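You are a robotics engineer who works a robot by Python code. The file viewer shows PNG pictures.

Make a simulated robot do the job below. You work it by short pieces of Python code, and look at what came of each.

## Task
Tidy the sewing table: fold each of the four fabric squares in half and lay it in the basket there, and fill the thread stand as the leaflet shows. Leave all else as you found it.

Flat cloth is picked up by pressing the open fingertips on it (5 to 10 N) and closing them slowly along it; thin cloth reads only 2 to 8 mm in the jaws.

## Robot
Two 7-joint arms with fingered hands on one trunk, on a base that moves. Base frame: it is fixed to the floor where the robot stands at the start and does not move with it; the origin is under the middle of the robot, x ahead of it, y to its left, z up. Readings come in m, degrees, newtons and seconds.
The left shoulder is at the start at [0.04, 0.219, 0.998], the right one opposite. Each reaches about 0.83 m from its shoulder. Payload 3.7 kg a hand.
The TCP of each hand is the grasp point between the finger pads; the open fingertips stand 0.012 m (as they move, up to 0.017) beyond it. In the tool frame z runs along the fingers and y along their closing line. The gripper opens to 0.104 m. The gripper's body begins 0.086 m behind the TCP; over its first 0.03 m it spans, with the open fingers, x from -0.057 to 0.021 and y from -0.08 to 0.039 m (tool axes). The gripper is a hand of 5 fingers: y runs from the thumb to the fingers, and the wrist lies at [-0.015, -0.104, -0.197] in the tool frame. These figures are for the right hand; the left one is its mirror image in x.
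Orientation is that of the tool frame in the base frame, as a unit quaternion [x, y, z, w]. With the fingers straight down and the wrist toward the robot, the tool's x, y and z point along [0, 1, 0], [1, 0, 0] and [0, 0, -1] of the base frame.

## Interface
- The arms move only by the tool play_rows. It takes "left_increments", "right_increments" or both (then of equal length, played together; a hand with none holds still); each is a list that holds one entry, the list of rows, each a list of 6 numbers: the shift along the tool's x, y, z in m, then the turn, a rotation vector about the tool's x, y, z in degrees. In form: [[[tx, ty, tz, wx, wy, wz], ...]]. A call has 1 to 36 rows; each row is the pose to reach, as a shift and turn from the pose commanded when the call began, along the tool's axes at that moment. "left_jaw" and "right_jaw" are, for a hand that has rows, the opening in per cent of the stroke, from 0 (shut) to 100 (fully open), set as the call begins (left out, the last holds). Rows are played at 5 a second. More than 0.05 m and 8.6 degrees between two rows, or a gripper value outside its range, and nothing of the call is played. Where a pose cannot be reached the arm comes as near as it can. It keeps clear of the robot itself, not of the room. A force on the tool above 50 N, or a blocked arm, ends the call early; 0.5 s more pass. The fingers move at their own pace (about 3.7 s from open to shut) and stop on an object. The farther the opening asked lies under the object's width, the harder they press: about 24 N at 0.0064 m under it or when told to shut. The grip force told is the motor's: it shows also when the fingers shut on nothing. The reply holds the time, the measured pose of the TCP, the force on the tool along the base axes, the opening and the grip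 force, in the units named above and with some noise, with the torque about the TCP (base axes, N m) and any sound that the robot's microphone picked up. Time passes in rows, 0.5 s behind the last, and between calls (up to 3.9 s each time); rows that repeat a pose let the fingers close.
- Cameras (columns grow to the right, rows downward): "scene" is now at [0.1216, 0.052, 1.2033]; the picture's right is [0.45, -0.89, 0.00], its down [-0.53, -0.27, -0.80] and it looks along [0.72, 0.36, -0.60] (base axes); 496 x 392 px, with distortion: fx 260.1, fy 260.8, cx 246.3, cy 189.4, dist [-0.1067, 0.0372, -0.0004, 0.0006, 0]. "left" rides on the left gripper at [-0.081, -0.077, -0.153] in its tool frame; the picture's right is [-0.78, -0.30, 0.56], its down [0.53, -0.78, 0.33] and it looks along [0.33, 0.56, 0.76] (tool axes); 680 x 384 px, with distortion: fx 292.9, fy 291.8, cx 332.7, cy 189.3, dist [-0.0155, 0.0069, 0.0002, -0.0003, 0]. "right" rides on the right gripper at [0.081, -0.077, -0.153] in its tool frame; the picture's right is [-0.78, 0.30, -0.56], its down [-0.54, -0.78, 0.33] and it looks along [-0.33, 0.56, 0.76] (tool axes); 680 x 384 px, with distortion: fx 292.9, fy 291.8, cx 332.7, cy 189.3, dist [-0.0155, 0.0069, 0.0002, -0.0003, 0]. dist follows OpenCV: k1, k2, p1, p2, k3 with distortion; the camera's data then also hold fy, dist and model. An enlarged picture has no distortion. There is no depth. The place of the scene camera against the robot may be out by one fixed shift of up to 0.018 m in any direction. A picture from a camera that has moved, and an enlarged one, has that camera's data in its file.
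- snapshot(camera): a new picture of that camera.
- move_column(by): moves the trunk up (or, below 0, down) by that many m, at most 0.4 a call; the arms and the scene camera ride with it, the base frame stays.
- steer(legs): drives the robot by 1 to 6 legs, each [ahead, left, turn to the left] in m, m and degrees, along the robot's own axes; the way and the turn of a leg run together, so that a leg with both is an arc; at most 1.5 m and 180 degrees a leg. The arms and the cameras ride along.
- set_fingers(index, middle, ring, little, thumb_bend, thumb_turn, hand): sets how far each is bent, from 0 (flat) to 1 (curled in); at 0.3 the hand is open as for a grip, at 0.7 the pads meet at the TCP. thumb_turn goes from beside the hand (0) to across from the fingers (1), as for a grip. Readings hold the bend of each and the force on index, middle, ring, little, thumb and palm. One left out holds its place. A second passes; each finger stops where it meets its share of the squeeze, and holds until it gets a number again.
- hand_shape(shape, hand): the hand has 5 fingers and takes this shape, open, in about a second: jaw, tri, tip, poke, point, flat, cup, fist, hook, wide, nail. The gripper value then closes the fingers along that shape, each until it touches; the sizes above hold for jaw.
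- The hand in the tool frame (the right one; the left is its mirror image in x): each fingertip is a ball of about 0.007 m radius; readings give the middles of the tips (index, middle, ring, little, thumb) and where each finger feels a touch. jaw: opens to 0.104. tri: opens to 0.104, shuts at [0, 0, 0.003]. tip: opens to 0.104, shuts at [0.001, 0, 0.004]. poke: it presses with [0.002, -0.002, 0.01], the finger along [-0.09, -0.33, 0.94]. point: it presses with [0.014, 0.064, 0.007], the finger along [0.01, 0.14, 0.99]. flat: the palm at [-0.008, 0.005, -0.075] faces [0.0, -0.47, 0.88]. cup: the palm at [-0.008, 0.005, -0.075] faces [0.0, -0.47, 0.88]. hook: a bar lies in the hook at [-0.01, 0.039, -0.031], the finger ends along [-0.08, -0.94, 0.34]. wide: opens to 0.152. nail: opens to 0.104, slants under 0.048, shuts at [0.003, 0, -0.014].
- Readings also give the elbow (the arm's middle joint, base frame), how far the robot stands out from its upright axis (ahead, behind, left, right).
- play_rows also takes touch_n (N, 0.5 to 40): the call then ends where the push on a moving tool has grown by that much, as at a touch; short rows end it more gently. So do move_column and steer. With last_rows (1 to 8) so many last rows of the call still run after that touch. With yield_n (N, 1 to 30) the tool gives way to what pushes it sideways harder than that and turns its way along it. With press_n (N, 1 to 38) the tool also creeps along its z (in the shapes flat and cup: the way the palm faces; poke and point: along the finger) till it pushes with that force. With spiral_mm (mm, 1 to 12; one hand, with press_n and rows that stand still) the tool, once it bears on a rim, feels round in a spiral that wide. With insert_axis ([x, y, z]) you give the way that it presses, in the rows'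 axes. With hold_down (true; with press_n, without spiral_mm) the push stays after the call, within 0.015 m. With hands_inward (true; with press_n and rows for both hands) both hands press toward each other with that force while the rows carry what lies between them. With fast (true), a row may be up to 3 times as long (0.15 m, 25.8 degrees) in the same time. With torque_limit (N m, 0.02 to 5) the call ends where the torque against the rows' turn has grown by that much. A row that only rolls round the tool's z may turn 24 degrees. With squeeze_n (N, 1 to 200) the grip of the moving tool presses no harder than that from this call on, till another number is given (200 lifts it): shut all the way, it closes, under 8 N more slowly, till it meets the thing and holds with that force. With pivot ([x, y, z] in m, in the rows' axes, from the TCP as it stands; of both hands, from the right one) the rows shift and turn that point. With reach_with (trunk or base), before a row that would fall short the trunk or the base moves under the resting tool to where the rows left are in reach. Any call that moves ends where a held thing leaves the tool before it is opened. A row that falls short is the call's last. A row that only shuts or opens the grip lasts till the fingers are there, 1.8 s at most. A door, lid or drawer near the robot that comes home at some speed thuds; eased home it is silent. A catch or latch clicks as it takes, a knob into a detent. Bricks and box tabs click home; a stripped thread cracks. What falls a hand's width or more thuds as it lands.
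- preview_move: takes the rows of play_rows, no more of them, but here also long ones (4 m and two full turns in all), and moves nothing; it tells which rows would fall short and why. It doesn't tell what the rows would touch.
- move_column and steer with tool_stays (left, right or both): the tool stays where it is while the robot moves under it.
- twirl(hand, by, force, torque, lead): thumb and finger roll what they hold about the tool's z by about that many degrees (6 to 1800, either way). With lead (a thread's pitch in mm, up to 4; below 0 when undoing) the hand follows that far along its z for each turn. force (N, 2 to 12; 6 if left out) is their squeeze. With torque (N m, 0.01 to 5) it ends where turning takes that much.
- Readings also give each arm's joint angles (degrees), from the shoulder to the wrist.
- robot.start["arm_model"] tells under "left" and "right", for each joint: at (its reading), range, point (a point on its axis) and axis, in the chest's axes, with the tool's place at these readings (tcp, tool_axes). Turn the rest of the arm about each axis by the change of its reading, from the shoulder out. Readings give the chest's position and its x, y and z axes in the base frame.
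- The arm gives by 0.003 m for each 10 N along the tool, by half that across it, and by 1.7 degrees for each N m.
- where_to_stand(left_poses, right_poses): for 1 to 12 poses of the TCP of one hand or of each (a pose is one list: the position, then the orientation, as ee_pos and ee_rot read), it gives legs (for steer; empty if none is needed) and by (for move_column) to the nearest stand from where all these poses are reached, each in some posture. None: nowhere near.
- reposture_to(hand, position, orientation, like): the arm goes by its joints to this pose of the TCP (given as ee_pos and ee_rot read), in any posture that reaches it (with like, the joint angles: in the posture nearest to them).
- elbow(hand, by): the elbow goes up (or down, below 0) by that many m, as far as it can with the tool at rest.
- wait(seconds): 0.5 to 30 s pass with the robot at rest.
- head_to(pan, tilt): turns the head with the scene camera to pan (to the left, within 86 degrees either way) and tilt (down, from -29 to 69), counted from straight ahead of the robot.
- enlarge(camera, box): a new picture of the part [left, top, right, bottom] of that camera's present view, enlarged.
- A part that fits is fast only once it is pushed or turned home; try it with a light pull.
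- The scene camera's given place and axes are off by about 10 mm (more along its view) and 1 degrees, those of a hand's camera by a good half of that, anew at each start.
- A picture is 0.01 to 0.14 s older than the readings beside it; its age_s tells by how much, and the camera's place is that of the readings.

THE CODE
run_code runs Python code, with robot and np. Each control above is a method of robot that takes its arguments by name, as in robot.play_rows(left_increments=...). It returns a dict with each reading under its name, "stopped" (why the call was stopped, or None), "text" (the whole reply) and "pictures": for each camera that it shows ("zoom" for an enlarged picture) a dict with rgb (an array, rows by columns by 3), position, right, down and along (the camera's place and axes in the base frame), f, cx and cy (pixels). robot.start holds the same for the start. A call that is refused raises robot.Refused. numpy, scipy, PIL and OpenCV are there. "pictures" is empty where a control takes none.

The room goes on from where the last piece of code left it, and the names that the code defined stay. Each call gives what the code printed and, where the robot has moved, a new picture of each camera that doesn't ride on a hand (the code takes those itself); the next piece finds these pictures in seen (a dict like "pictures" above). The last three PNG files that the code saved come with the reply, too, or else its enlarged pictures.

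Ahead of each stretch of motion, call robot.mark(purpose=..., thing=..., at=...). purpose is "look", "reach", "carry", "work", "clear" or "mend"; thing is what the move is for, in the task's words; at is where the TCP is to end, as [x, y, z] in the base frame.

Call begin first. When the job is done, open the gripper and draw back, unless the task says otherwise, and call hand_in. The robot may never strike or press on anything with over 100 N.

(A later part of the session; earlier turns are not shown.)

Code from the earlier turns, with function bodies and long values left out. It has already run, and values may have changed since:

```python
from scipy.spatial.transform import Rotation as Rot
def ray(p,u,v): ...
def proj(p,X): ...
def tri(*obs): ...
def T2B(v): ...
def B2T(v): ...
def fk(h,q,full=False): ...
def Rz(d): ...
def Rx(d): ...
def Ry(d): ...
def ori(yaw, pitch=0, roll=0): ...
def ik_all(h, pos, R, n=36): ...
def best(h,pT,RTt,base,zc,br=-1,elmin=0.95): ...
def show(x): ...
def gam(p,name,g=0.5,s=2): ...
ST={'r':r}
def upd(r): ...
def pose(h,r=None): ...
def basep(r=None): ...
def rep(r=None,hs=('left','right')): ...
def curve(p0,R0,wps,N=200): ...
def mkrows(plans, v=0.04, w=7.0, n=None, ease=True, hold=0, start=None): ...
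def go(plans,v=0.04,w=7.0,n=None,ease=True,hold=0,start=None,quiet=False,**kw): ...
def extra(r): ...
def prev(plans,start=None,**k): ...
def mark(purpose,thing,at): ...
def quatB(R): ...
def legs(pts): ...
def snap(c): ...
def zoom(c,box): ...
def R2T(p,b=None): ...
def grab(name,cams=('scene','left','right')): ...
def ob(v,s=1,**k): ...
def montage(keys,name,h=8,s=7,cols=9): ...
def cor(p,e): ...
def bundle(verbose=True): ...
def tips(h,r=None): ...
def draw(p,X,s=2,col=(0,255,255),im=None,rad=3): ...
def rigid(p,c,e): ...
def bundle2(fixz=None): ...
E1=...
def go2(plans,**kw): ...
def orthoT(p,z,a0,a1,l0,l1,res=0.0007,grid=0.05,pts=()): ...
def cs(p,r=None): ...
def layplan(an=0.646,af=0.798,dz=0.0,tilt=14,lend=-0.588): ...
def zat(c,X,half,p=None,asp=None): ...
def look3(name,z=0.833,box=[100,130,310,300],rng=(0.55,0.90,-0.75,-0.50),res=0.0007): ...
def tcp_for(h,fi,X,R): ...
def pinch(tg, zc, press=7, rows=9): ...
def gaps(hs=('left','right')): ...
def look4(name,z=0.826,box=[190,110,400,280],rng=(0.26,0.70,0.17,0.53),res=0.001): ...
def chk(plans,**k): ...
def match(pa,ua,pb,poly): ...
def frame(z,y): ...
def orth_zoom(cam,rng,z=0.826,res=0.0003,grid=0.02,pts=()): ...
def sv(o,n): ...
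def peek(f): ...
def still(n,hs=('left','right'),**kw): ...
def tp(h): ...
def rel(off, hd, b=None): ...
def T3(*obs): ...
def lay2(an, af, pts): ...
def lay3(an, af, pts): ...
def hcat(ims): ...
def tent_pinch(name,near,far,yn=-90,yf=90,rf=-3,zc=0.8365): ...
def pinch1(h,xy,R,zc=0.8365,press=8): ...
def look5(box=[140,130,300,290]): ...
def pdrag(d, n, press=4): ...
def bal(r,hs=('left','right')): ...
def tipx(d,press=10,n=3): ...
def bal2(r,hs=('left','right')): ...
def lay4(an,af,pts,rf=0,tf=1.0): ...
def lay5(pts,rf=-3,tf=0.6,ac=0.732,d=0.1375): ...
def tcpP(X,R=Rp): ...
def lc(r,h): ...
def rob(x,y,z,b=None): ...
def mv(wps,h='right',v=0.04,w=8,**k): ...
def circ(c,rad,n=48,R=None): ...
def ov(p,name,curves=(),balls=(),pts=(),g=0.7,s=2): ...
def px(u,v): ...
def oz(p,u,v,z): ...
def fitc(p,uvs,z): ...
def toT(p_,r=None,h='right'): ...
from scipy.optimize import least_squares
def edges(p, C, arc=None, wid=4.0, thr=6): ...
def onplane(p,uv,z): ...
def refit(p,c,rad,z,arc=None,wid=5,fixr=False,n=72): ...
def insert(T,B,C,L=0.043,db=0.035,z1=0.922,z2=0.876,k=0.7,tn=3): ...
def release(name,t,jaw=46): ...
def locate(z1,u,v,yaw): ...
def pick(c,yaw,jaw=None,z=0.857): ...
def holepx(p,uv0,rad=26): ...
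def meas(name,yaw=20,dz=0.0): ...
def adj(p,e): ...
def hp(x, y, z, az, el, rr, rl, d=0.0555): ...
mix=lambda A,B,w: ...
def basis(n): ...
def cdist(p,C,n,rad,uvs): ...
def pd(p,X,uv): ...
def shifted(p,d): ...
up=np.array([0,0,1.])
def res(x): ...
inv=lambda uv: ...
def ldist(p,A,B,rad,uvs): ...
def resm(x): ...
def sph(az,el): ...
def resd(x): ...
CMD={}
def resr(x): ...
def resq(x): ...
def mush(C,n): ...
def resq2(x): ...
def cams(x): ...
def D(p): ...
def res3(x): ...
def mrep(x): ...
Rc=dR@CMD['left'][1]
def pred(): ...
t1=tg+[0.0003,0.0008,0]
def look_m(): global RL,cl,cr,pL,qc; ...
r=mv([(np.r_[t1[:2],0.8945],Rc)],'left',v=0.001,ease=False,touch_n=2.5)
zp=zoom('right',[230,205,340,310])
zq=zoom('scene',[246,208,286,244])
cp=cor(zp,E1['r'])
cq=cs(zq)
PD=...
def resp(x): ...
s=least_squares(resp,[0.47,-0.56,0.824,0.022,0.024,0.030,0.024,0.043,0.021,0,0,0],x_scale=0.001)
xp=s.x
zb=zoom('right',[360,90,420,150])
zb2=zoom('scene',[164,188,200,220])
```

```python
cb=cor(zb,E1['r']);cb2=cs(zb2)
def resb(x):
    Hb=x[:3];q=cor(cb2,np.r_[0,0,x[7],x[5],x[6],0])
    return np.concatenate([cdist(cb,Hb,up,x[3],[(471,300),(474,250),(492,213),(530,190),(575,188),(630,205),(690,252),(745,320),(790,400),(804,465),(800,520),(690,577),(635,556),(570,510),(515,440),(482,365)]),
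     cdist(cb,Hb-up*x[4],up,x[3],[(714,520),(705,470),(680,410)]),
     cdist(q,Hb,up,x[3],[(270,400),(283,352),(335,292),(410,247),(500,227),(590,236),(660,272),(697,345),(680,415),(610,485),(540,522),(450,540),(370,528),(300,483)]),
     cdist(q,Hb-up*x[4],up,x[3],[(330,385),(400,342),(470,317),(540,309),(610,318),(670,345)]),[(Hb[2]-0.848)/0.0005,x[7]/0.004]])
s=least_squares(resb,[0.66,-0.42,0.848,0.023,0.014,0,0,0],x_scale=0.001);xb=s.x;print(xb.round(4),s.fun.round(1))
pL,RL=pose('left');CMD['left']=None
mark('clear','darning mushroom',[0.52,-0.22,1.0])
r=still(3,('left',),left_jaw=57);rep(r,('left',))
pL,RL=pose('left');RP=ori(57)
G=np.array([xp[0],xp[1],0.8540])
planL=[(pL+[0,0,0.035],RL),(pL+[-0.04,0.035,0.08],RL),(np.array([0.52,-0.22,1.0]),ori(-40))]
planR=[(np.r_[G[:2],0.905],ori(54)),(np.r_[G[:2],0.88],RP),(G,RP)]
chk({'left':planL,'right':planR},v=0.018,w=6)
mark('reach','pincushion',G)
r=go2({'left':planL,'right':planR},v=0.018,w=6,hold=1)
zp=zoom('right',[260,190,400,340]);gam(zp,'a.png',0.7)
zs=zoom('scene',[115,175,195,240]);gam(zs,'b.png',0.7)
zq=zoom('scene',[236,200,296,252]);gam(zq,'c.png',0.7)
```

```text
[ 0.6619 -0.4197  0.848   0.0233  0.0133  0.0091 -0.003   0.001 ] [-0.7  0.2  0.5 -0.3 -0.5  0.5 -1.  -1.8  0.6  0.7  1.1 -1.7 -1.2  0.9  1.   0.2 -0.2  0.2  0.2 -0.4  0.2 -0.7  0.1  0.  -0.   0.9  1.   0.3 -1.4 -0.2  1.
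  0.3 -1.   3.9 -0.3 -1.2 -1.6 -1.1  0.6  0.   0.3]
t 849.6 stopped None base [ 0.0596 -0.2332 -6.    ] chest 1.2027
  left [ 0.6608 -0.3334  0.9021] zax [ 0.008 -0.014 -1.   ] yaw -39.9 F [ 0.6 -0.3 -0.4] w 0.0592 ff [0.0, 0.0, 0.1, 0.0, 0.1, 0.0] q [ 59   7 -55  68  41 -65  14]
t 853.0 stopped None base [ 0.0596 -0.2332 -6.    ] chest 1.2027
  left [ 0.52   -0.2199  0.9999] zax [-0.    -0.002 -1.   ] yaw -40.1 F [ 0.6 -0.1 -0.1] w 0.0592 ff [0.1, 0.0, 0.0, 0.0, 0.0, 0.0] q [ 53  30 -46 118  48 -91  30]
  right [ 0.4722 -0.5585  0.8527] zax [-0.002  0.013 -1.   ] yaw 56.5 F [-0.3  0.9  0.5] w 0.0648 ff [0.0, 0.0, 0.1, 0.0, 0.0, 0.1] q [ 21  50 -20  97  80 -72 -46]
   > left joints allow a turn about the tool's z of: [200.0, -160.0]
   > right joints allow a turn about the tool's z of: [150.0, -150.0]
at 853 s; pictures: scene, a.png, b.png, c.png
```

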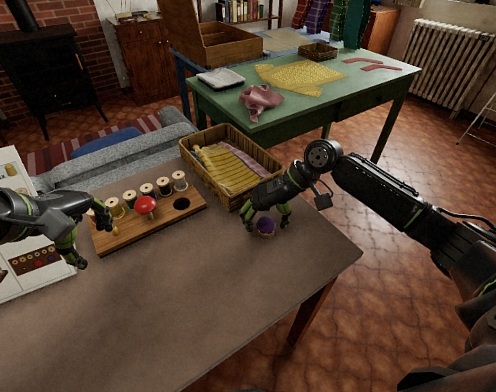

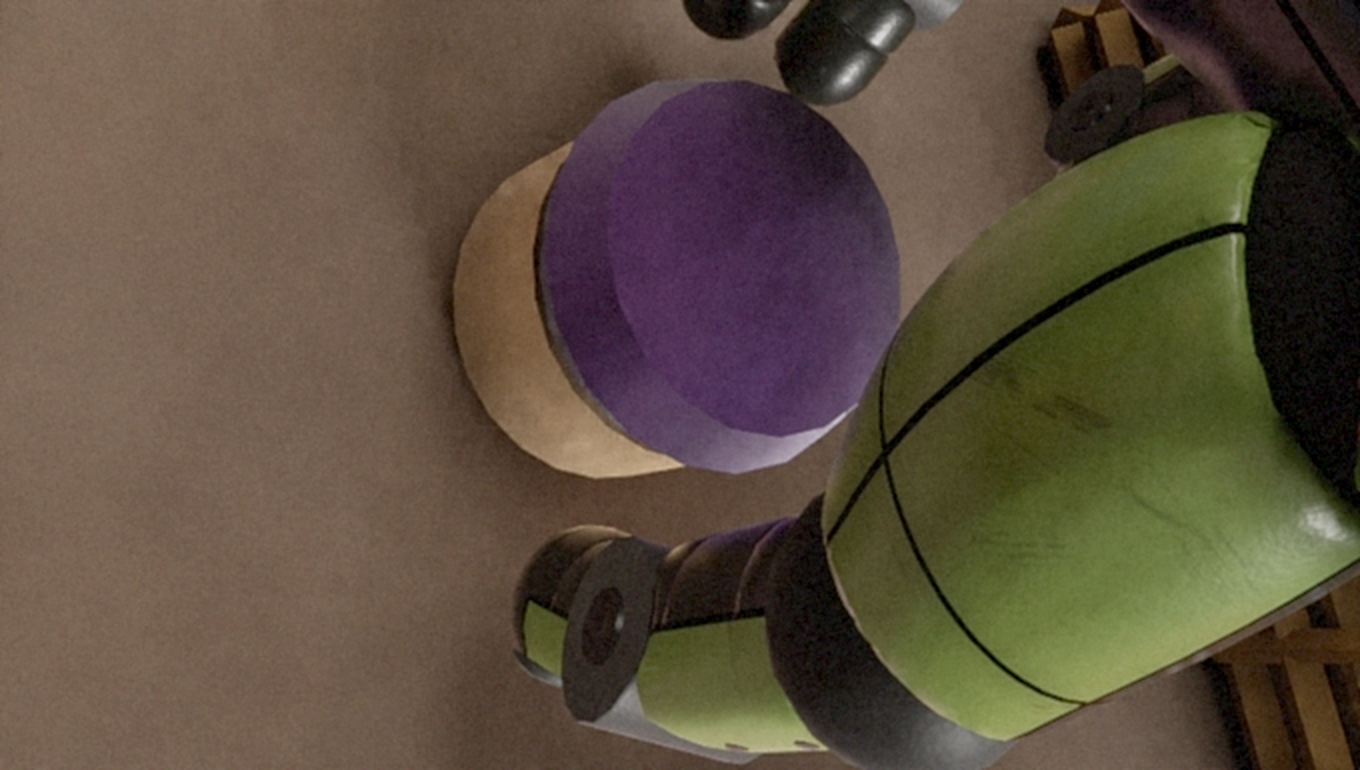

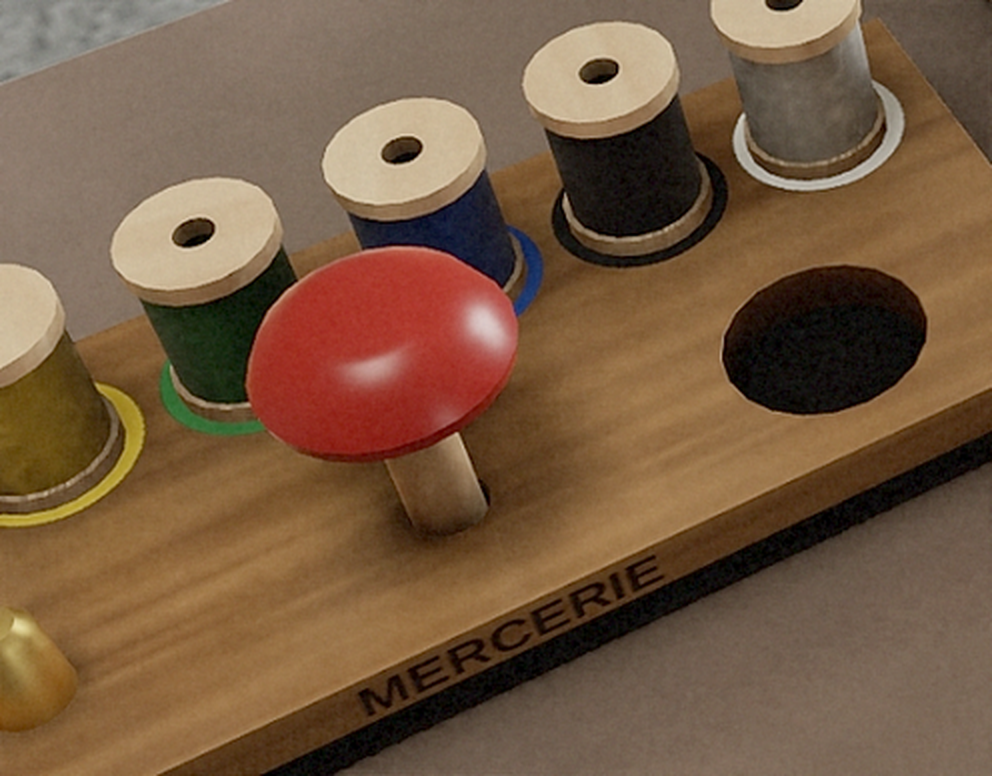

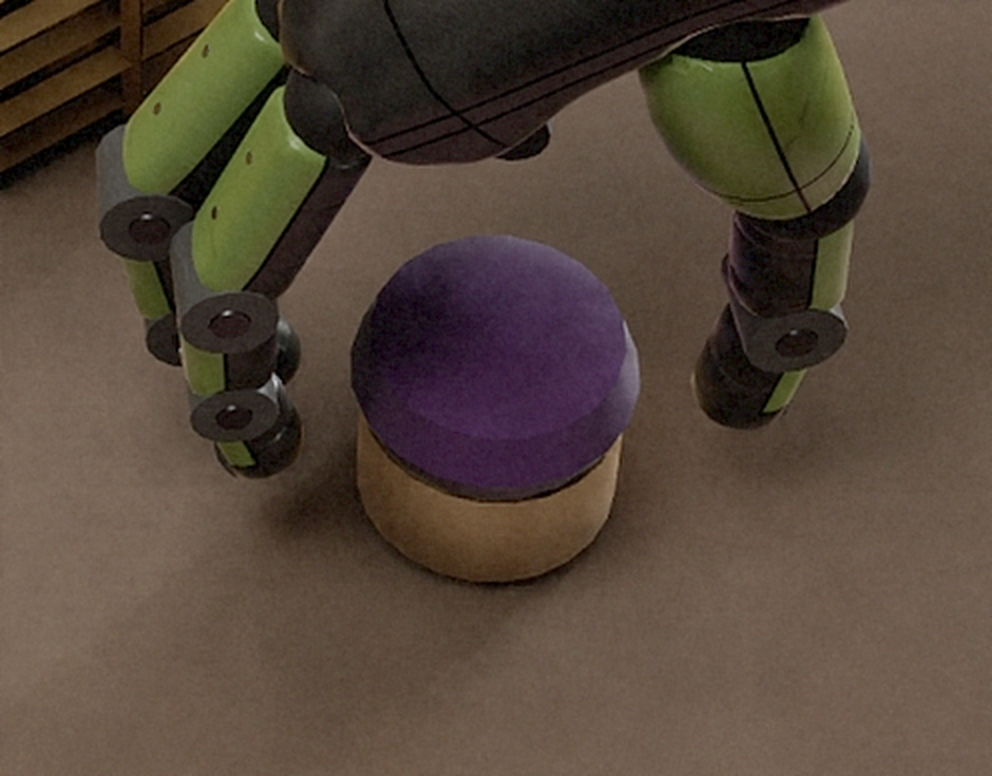

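```python
c0=CMD['right']
r=still(7,('right',),right_jaw=0,squeeze_n=12);rep(r,('right',));print(np.array(r['right_fingertips']))
zp=zoom('right',[260,190,400,340]);gam(zp,'a.png',0.7)
zq=zoom('scene',[236,200,296,252]);gam(zq,'c.png',0.7)
```

```text
t 855.7 stopped None base [ 0.0596 -0.2332 -6.    ] chest 1.2027
  right [ 0.4722 -0.5585  0.8527] zax [-0.003  0.011 -1.   ] yaw 56.5 F [-0.4  1.   0.4] w 0.0376 ff [5.5, 5.4, 0.1, 0.0, 10.8, 0.1] q [ 21  50 -20  97  80 -72 -46]
[[ 0.009   0.0235  0.0036]
 [-0.009   0.0243  0.0038]
 [-0.0247 -0.0058 -0.0647]
 [-0.0367 -0.0045 -0.0698]
 [ 0.     -0.0282  0.0031]]
at 856 s; pictures: scene, a.png, c.png
```

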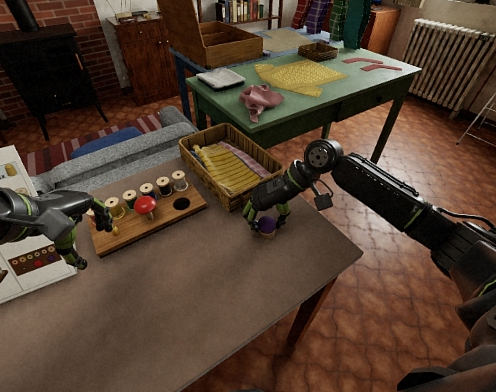

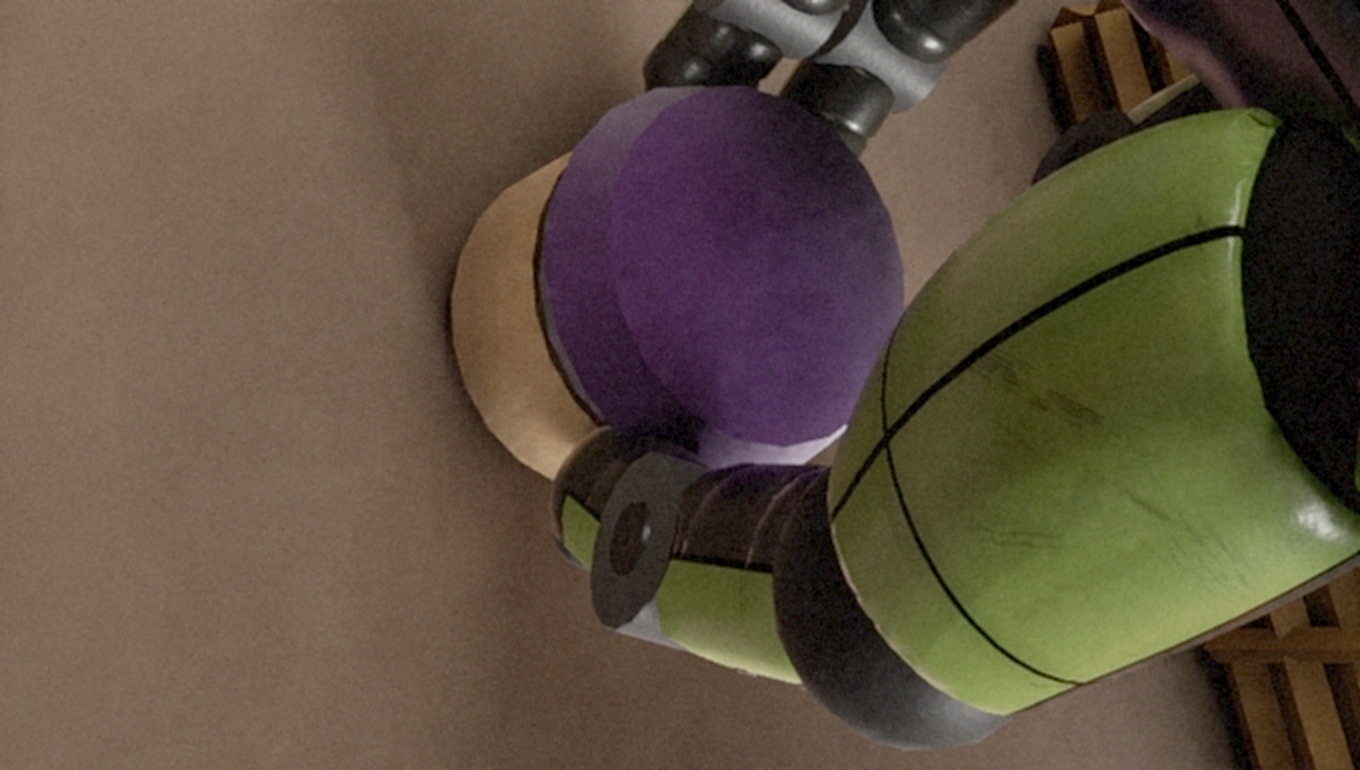

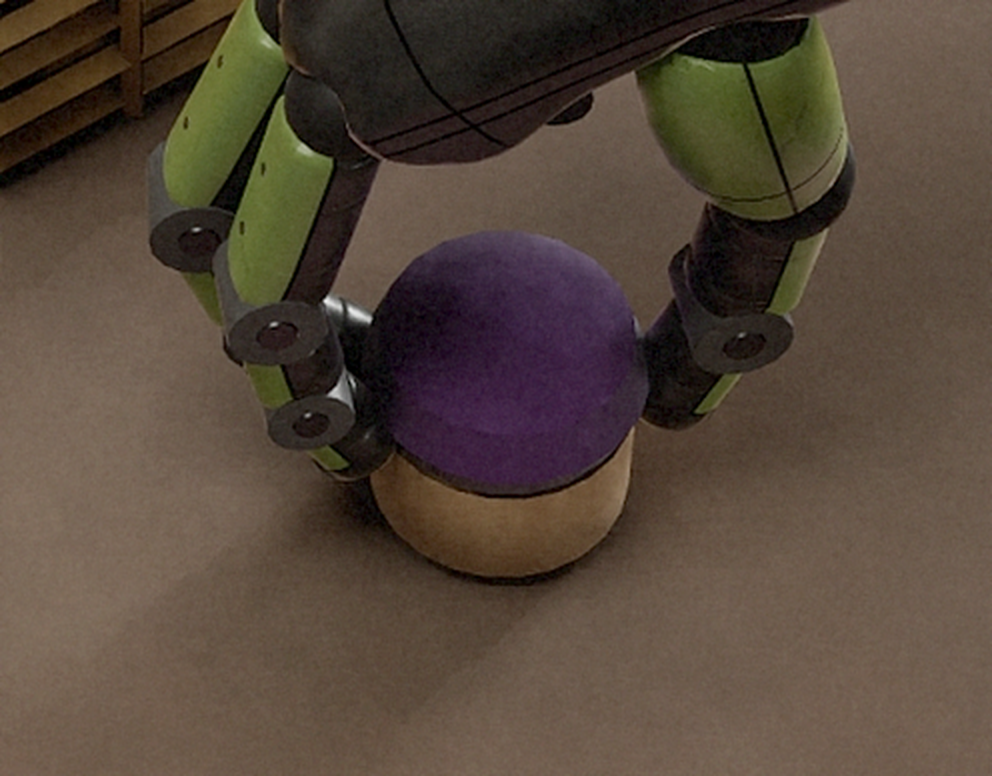

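```python
CMD['right']=c0
Hb=xb[:3];hv=np.array([Hb[0]+0.0008,Hb[1]+0.0012,0.888])
mark('carry','pincushion',[hv[0],hv[1],0.863])
r=mv([(G+[0.003,0.004,0.035],RP),(np.array([0.555,-0.485,0.935]),RP),(np.array([0.652,-0.424,0.925]),RP),(hv,RP)],v=0.025,hold=1)
zp=zoom('right',[250,190,390,340]);gam(zp,'a.png',0.7)
zq=zoom('scene',[156,176,202,220]);gam(zq,'b.png',0.7)
zl=zoom('left',[330,40,440,140]);gam(zl,'c.png',0.7)
```

```text
t 859.6 stopped None base [ 0.0596 -0.2332 -6.    ] chest 1.2024
  right [ 0.6634 -0.4195  0.8876] zax [-0.002  0.007 -1.   ] yaw 56.6 F [-0.2  0.3 -0.4] w 0.0376 ff [5.4, 5.6, 0.1, 0.0, 10.9, 0.0] q [ 57  17 -37  56  66 -74 -46]
   > right joints allow a turn about the tool's z of: [150.0, -20.0]
at 860 s; pictures: scene, a.png, b.png, c.png
```

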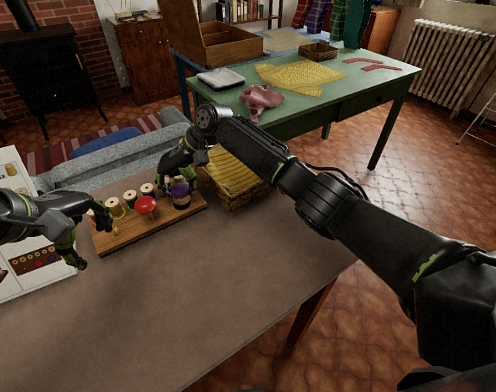

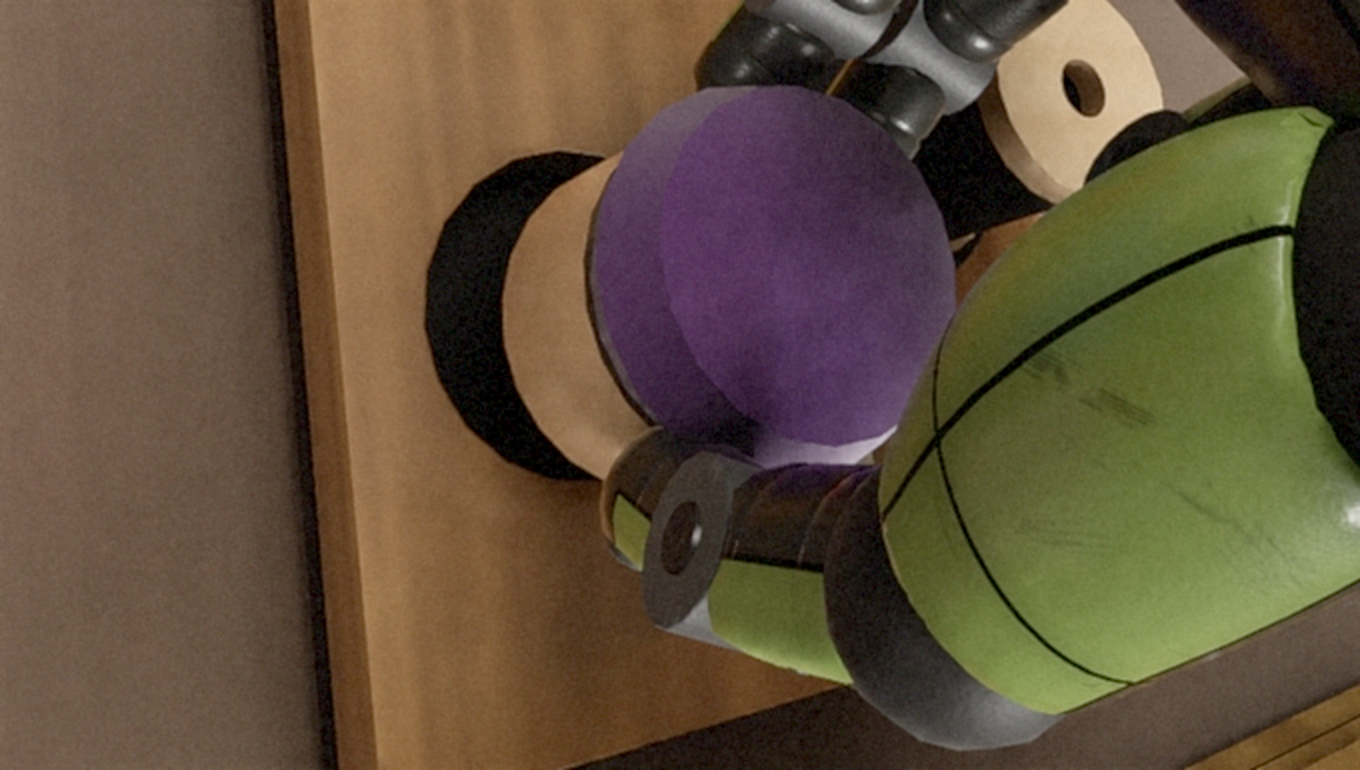

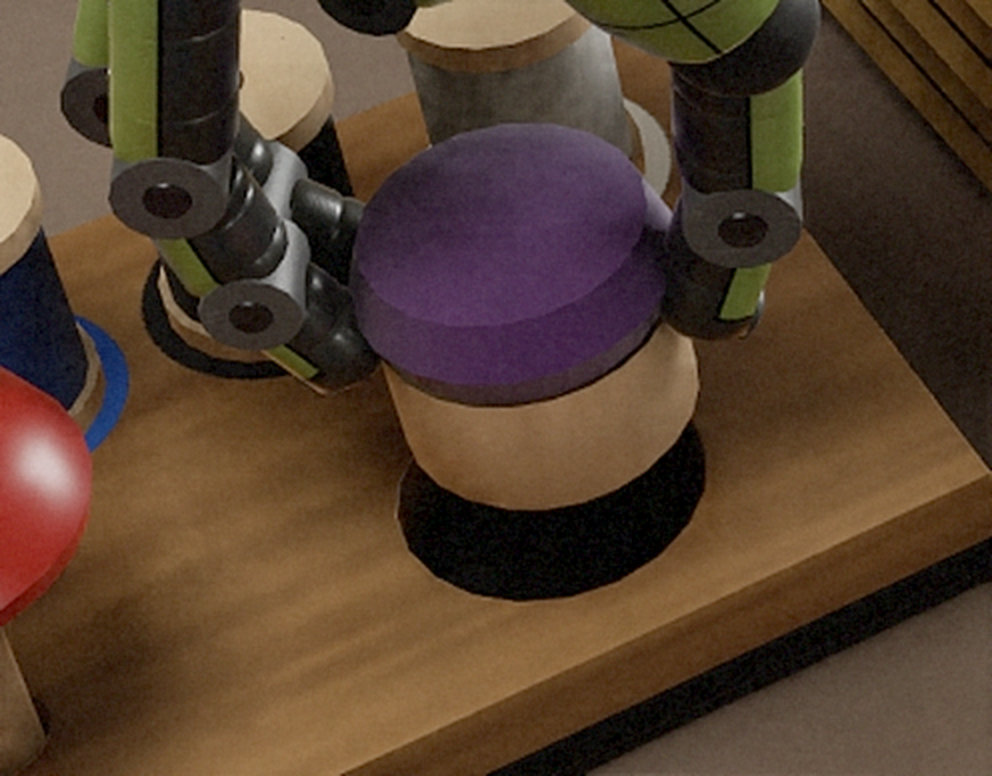

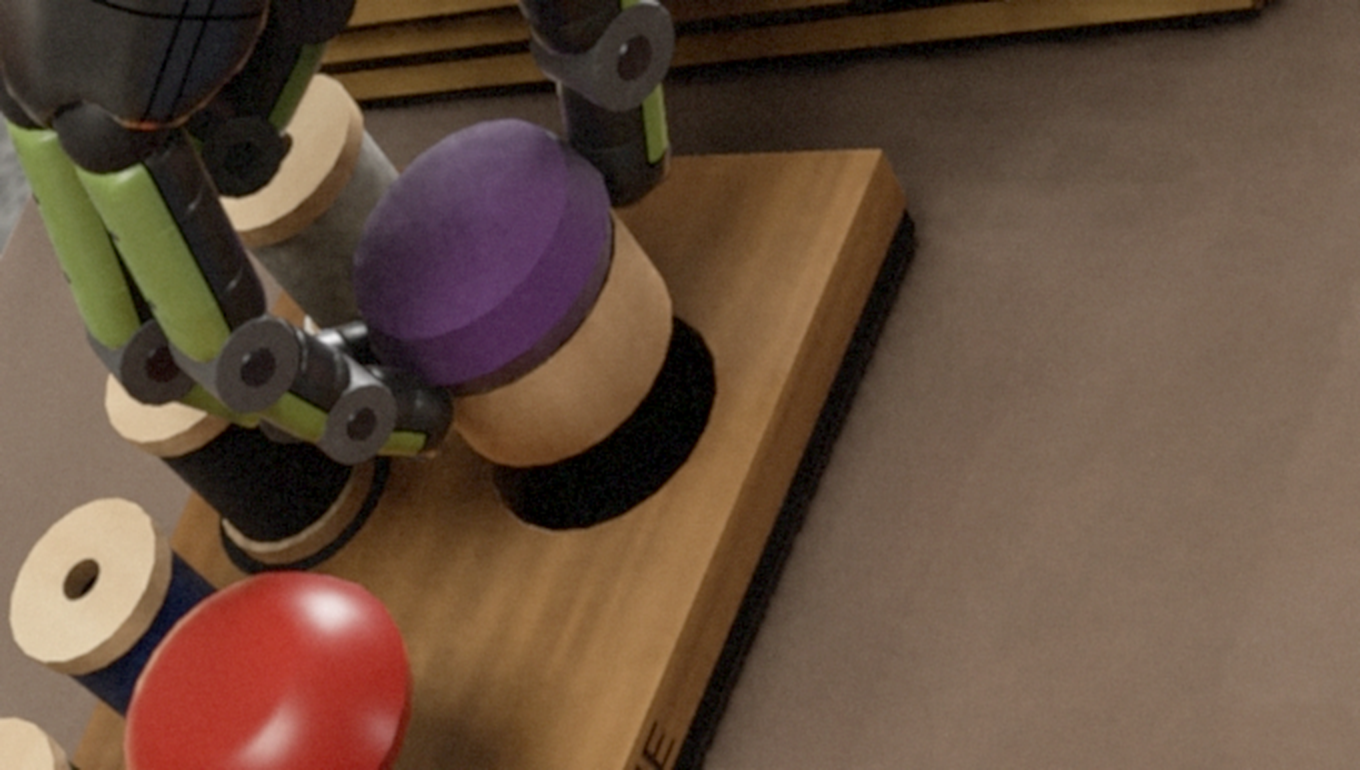

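```python
cr=cor(zp,E1['r']);qc=cs(zq);cl=cor(zl,E1['l']);pR,RR=pose('right')
PD=dict(r=dict(h=[(600,156),(560,151),(515,160),(470,190),(440,240),(426,305),(437,365),(465,422),(505,461),(555,479)],b=[(555,187),(520,232),(503,295),(510,360),(540,425),(580,467)],w=[(700,89),(655,118),(612,180),(594,260),(605,340),(650,410)],u=[(740,90),(690,135),(665,210),(675,300),(720,385),(790,437),(845,445),(890,428),(955,290),(935,205),(880,130),(810,92)]),
 s=dict(h=[(402,480),(398,515),(415,555),(460,587),(520,601),(590,591),(650,559),(692,510),(706,465)],b=[(415,460),(450,490),(500,509),(560,509),(620,489),(670,447),(695,405)],t=[(400,381),(440,400),(500,407),(560,397),(615,369),(650,333)],u=[(360,265),(395,305),(450,324),(520,324),(580,302),(630,260),(648,215)],w=[(385,355),(440,380),(510,385),(580,362),(635,325)]),
 l=dict(h=[(494,485),(510,513),(550,529),(600,523),(655,492),(700,435),(717,375),(702,338)],b=[(480,455),(515,467),(560,461),(610,433),(650,388),(671,335)],t=[(465,395),(510,383),(560,347),(597,297),(614,245)],u=[(400,337),(450,330),(505,297),(550,245),(567,190)]))
ring=dict(b=(0,xp[3]),t=(xp[4],xp[3]),w=(xp[5],xp[6]),u=(xp[7],xp[8]))
def camp(x): return dict(r=cr,s=cor(qc,np.r_[0,0,x[11],x[9],x[10],0]),l=cor(cl,np.r_[0,0,x[14],x[12],x[13],0]))
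def resp2(x):
    B=x[:3];n=np.array([x[3],x[4],1]);n/=np.linalg.norm(n);H=x[5:8];o=[]
    for k,c in camp(x).items():
        for g,uv in PD[k].items(): o.append(cdist(c,H,up,x[8],uv) if g=='h' else cdist(c,B+n*ring[g][0],n,ring[g][1],uv))
    o+=[[x[11]/0.005,x[14]/0.005,(x[8]-0.0233)/0.0002]]
    return np.concatenate(o)
s=least_squares(resp2,[0.662,-0.42,0.859,0,0,0.662,-0.42,0.848,0.0233,0,0,0,0,0,0],x_scale=0.001);x4=s.x;print(x4.round(4),s.fun.round(1))
B=x4[:3];n=np.array([x4[3],x4[4],1]);n/=np.linalg.norm(n);H2=x4[5:8];print('tilt',np.degrees(x4[3:5]).round(2),'B-H',((B-H2)*1e3).round(2),'in tool',RR.T@(B-pR))
for (k,c),f in zip(camp(x4).items(),'abc'): ov(c,f+'.png',[circ(B+n*h_,r_,60,basis(n)) for h_,r_ in ring.values()]+[circ(H2,x4[8],60)])
```

```text
[ 0.6626 -0.4222  0.8609  0.0039  0.0154  0.6595 -0.4184  0.8475  0.0232  0.0057 -0.0022 -0.0019 -0.0113  0.0065 -0.0044] [ 0.2  0.   0.2  0.3 -0.9 -0.2 -1.   0.1  1.1 -0.   0.3 -0.1 -0.4 -1.  -0.5  0.7  0.3 -1.1 -0.4  2.1  4.   0.9  2.5  0.5 -1.2 -2.3 -1.8 -0.5  0.2 -0.3  0.6
 -0.  -1.1 -1.1  0.2  0.4  0.4  0.1  1.1  1.  -0.1 -1.2 -0.  -0.3 -1.4  0.1  0.9  0.9 -0.9 -0.3  1.2  0.5  0.1  0.3 -0.4 -1.6 -0.5 -1.5 -1.2  0.7  1.1  1.3
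  0.7 -1.2 -0.3  1.1 -0.7 -1.4 -1.  -0.3 -0.7 -0.4 -0.1 -0.6  0.8 -0.1  0.2  0.3  0.7  0.9  0.6  0.2  0.   0.3 -0.4 -1.1 -0.9  0.4 -0.1 -0.2  0.4 -0.7 -0.4
 -0.9 -0.3]
tilt [0.22 0.88] B-H [ 3.09 -3.81 13.44] in tool [-0.0009 -0.0028  0.0267]
at 860 s; pictures: a.png, b.png, c.png
```

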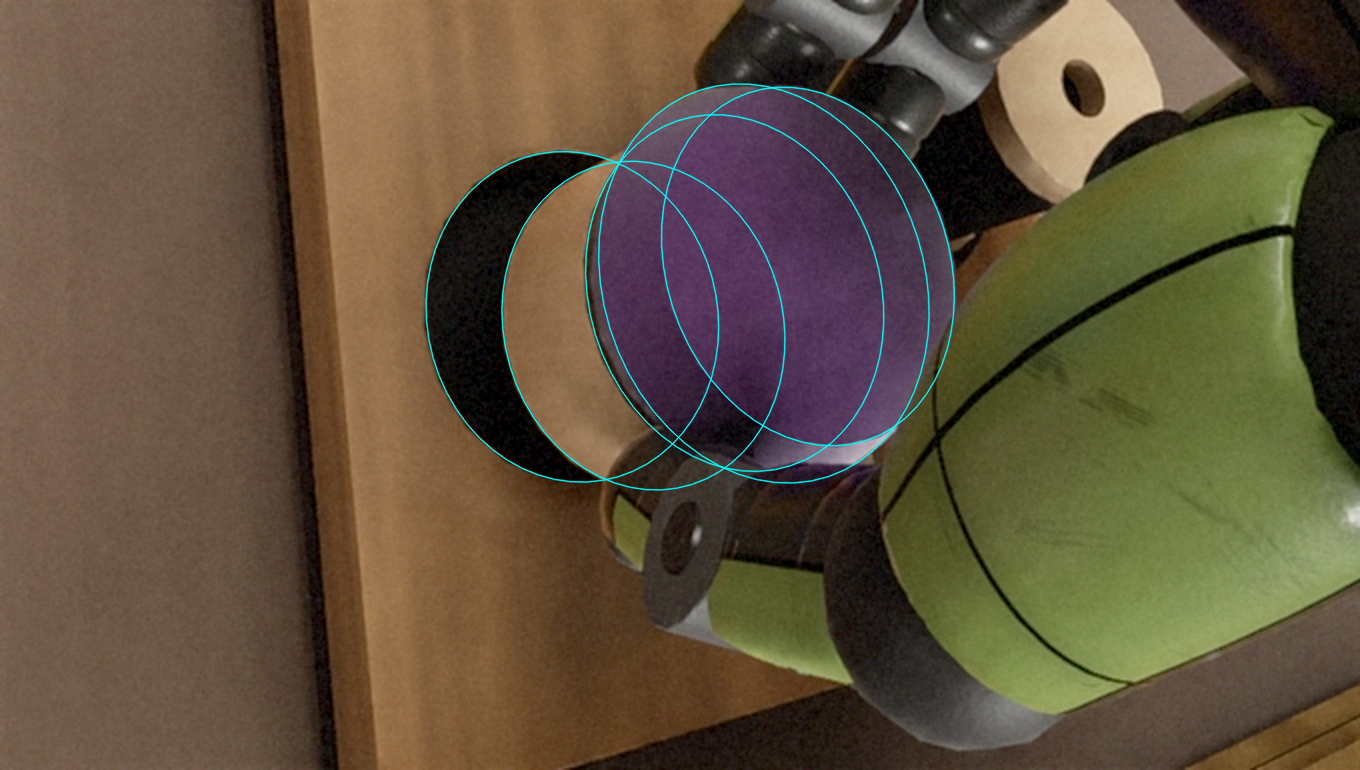

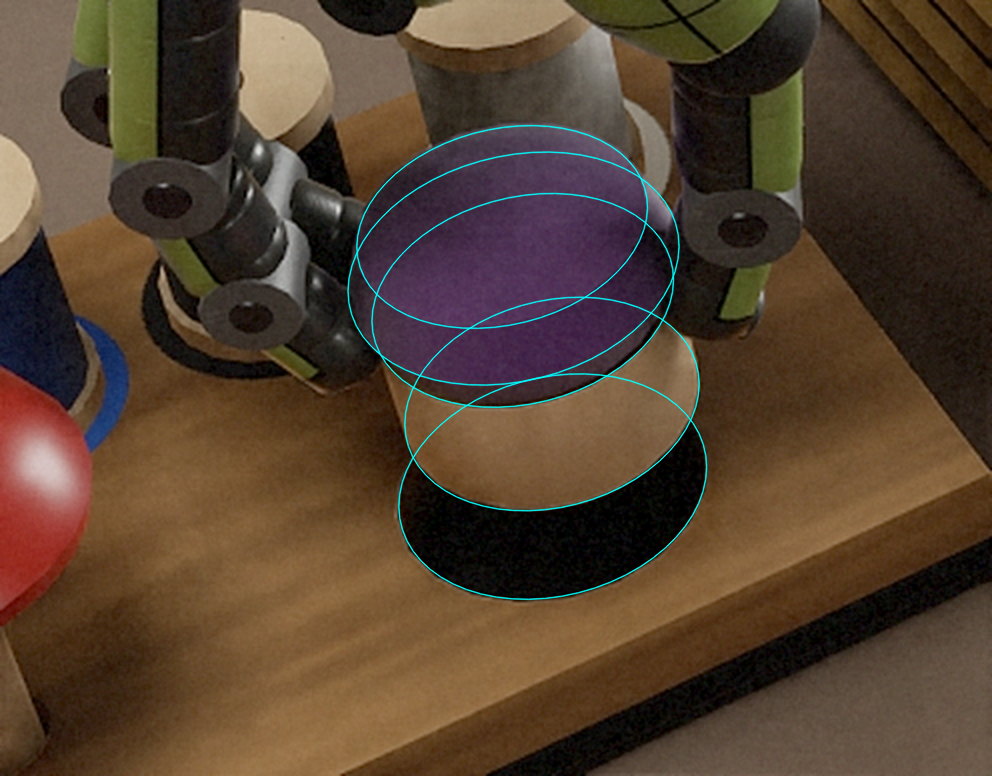

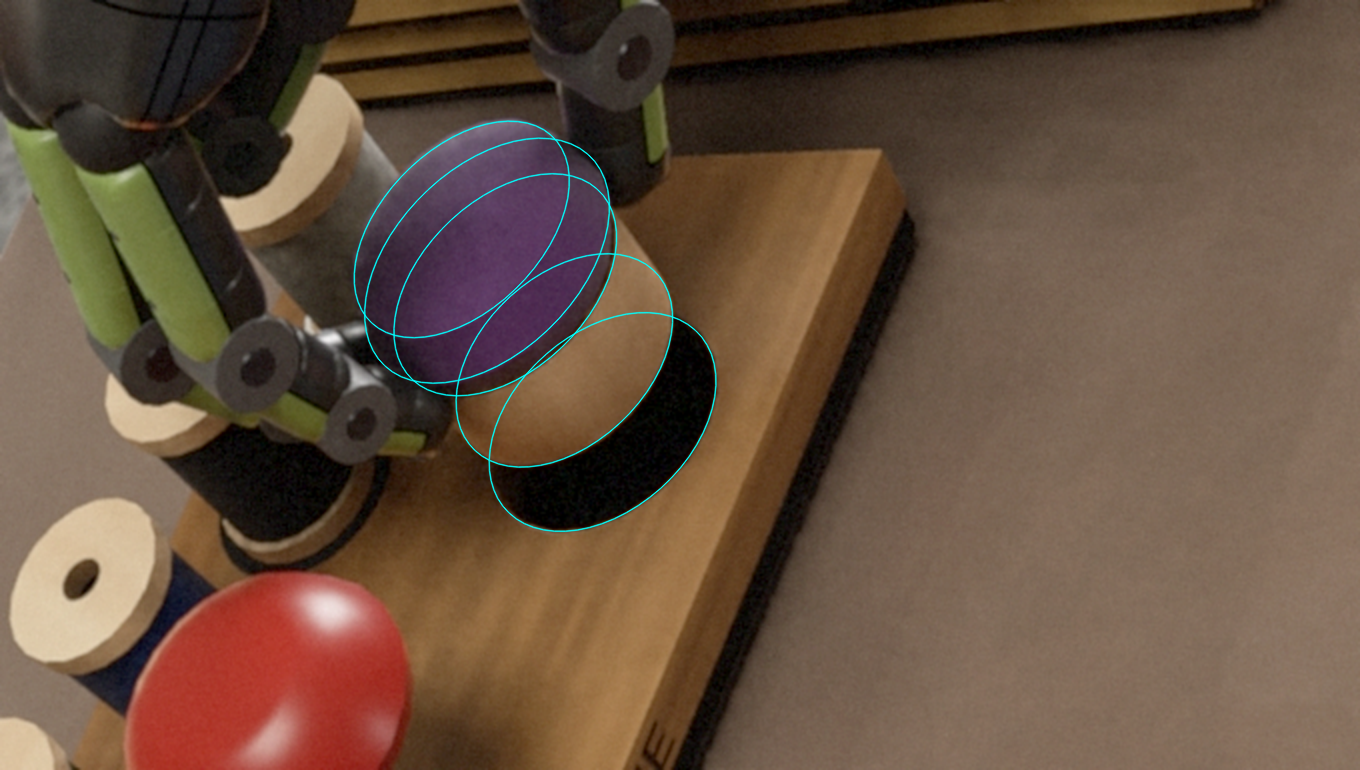

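```python
bt=RR.T@(B-pR);nt=RR.T@n
dR=Rot.from_rotvec(0.7*np.cross(n,[0,0,1])).as_matrix();pc_,Rc_=CMD['right'];Rc=dR@Rc_
tg=H2+[0,0,0.003]-(dR@RR)@bt+(pc_-pR)*0.7;print(tg)
r=mv([(tg+[0,0,0.004],Rc),(tg,Rc)],v=0.004,hold=1)
def look_p():
    global cr,cl,qc,pR,RR
    zp=zoom('right',[250,190,390,340]);zq=zoom('scene',[156,180,202,224]);zl=zoom('left',[340,60,430,140])
    cr=cor(zp,E1['r']);qc=cs(zq);cl=cor(zl,E1['l']);pR,RR=pose('right')
    B2=pR+RR@bt;n2=RR@nt;print('pred B-H',((B2-H2)*1e3).round(2))
    for (k,c),f in zip(camp(x4).items(),'abc'): ov(c,f+'.png',[circ(B2+n2*ring[g][0],ring[g][1],60,basis(n2)) for g in 'bu']+[circ(H2,x4[8],60)])
look_p()
```

```text
[ 0.6598 -0.4153  0.8775]
t 860.9 stopped None base [ 0.0596 -0.2332 -6.    ] chest 1.2024
  right [ 0.6598 -0.416   0.8772] zax [ 0.002  0.014 -1.   ] yaw 56.6 F [-0.2  0.9  0.1] w 0.0372 ff [6.5, 6.6, 0.0, 0.1, 11.5, 0.1] q [ 55  17 -37  57  66 -72 -46]
   > right joints allow a turn about the tool's z of: [150.0, -30.0]
pred B-H [-0.4  -0.08  3.01]
at 861 s; pictures: scene, a.png, b.png, c.png
```

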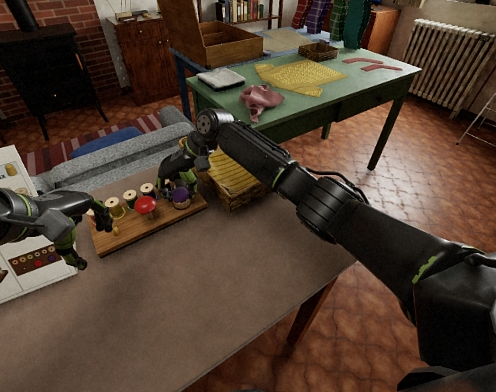

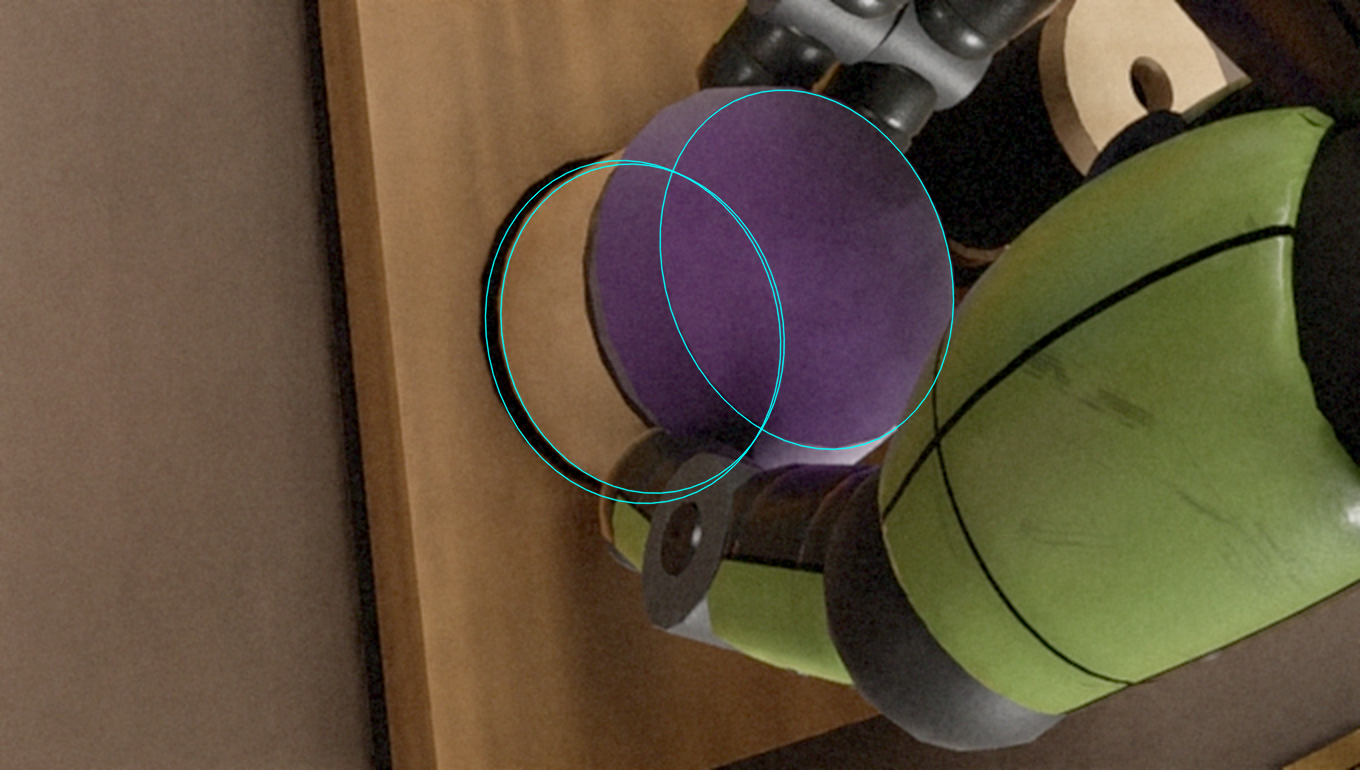

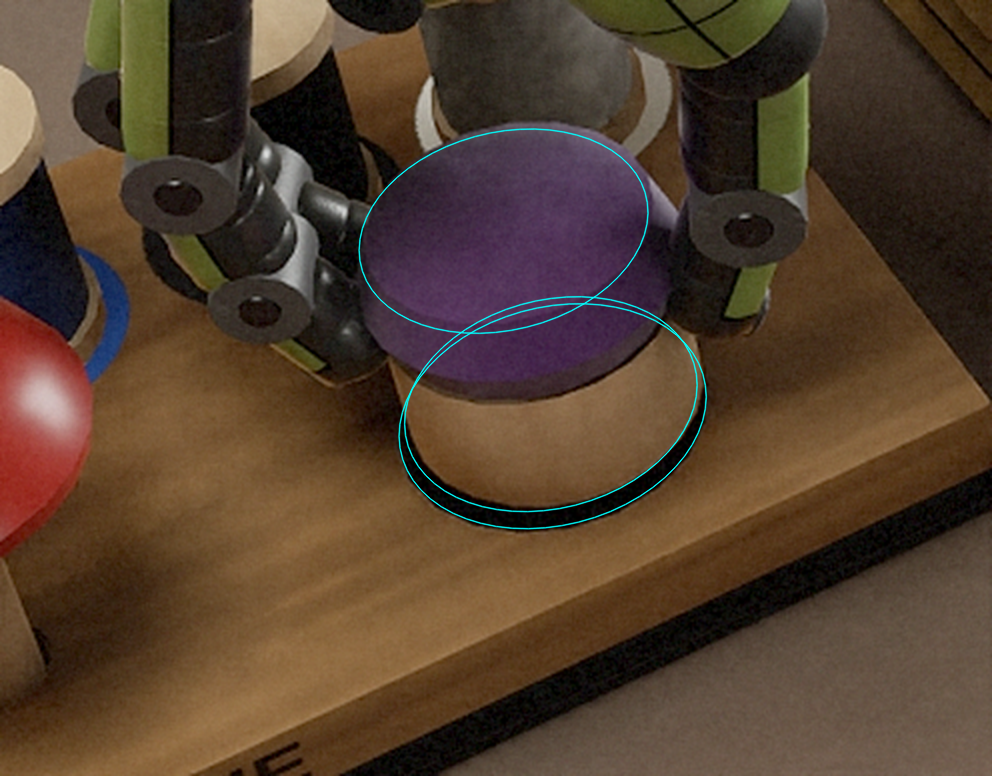

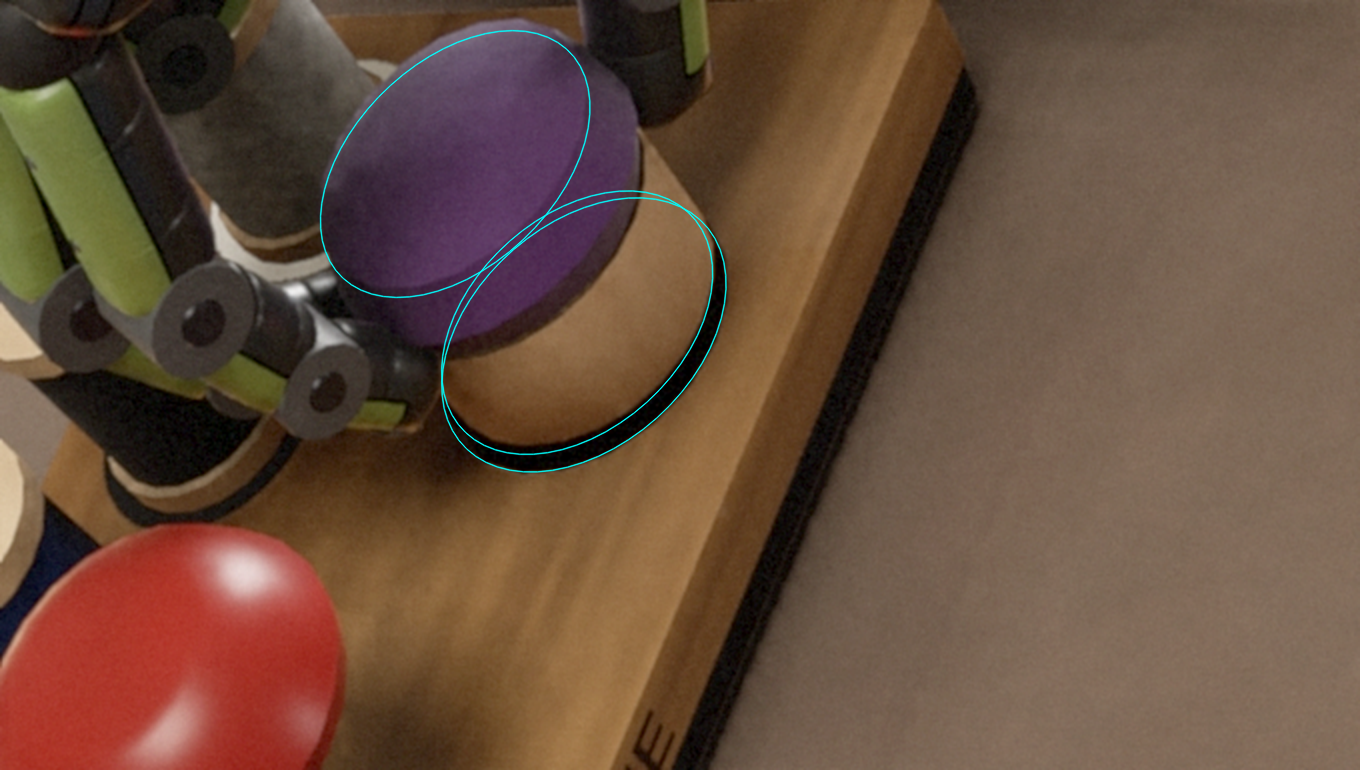

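```python
B2=pR+RR@bt;cs_=camp(x4)
f=lambda d:np.concatenate([2*(proj(cs_[k],T2B(B2+d*1e-3))[0]-proj(cs_[k],T2B(B2))[0])-np.array(v) for k,v in dict(s=(5,-5),l=(3,-9),r=(6,3)).items()])
s=least_squares(f,[0,0,0]);print(s.x,s.fun)
off=(B2-H2)+s.x*1e-3;print('offset',off*1e3)
assert np.abs(off[:2]).max()<0.002
t1=tg-np.r_[off[:2],0]
r=mv([(t1-[0,0,0.0008],Rc),(t1-[0,0,0.0185],Rc)],v=0.001,ease=False,touch_n=3)
look_p()
```

```text
[-0.3754 -0.767   1.2013] [-0.7115 -0.8857 -2.4848 -0.1735 -2.8904  1.4628]
offset [-0.7772 -0.847   4.2151]
t 865.6 stopped stopped in row 20 (right hand): the force on the tool changed by as much as was asked; the commanded pose now lies on the row's line, as far along as the tool got base [ 0.0596 -0.2332 -6.    ] chest 1.2024
  right [ 0.661  -0.4156  0.862 ] zax [ 0.002  0.014 -1.   ] yaw 56.6 F [-0.2  0.7  0.3] w 0.0376 ff [6.1, 6.5, 0.0, 0.1, 11.6, 0.0] q [ 55  16 -37  54  66 -71 -48]
   > right joints allow a turn about the tool's z of: [150.0, -20.0]
   > stopped in row 20 (right hand): the force on the tool changed by as much as was asked; the commanded pose now lies on the row's line, as far along as the tool got
pred B-H [  0.79   0.33 -12.19]
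at 866 s; pictures: scene, a.png, b.png, c.png
```

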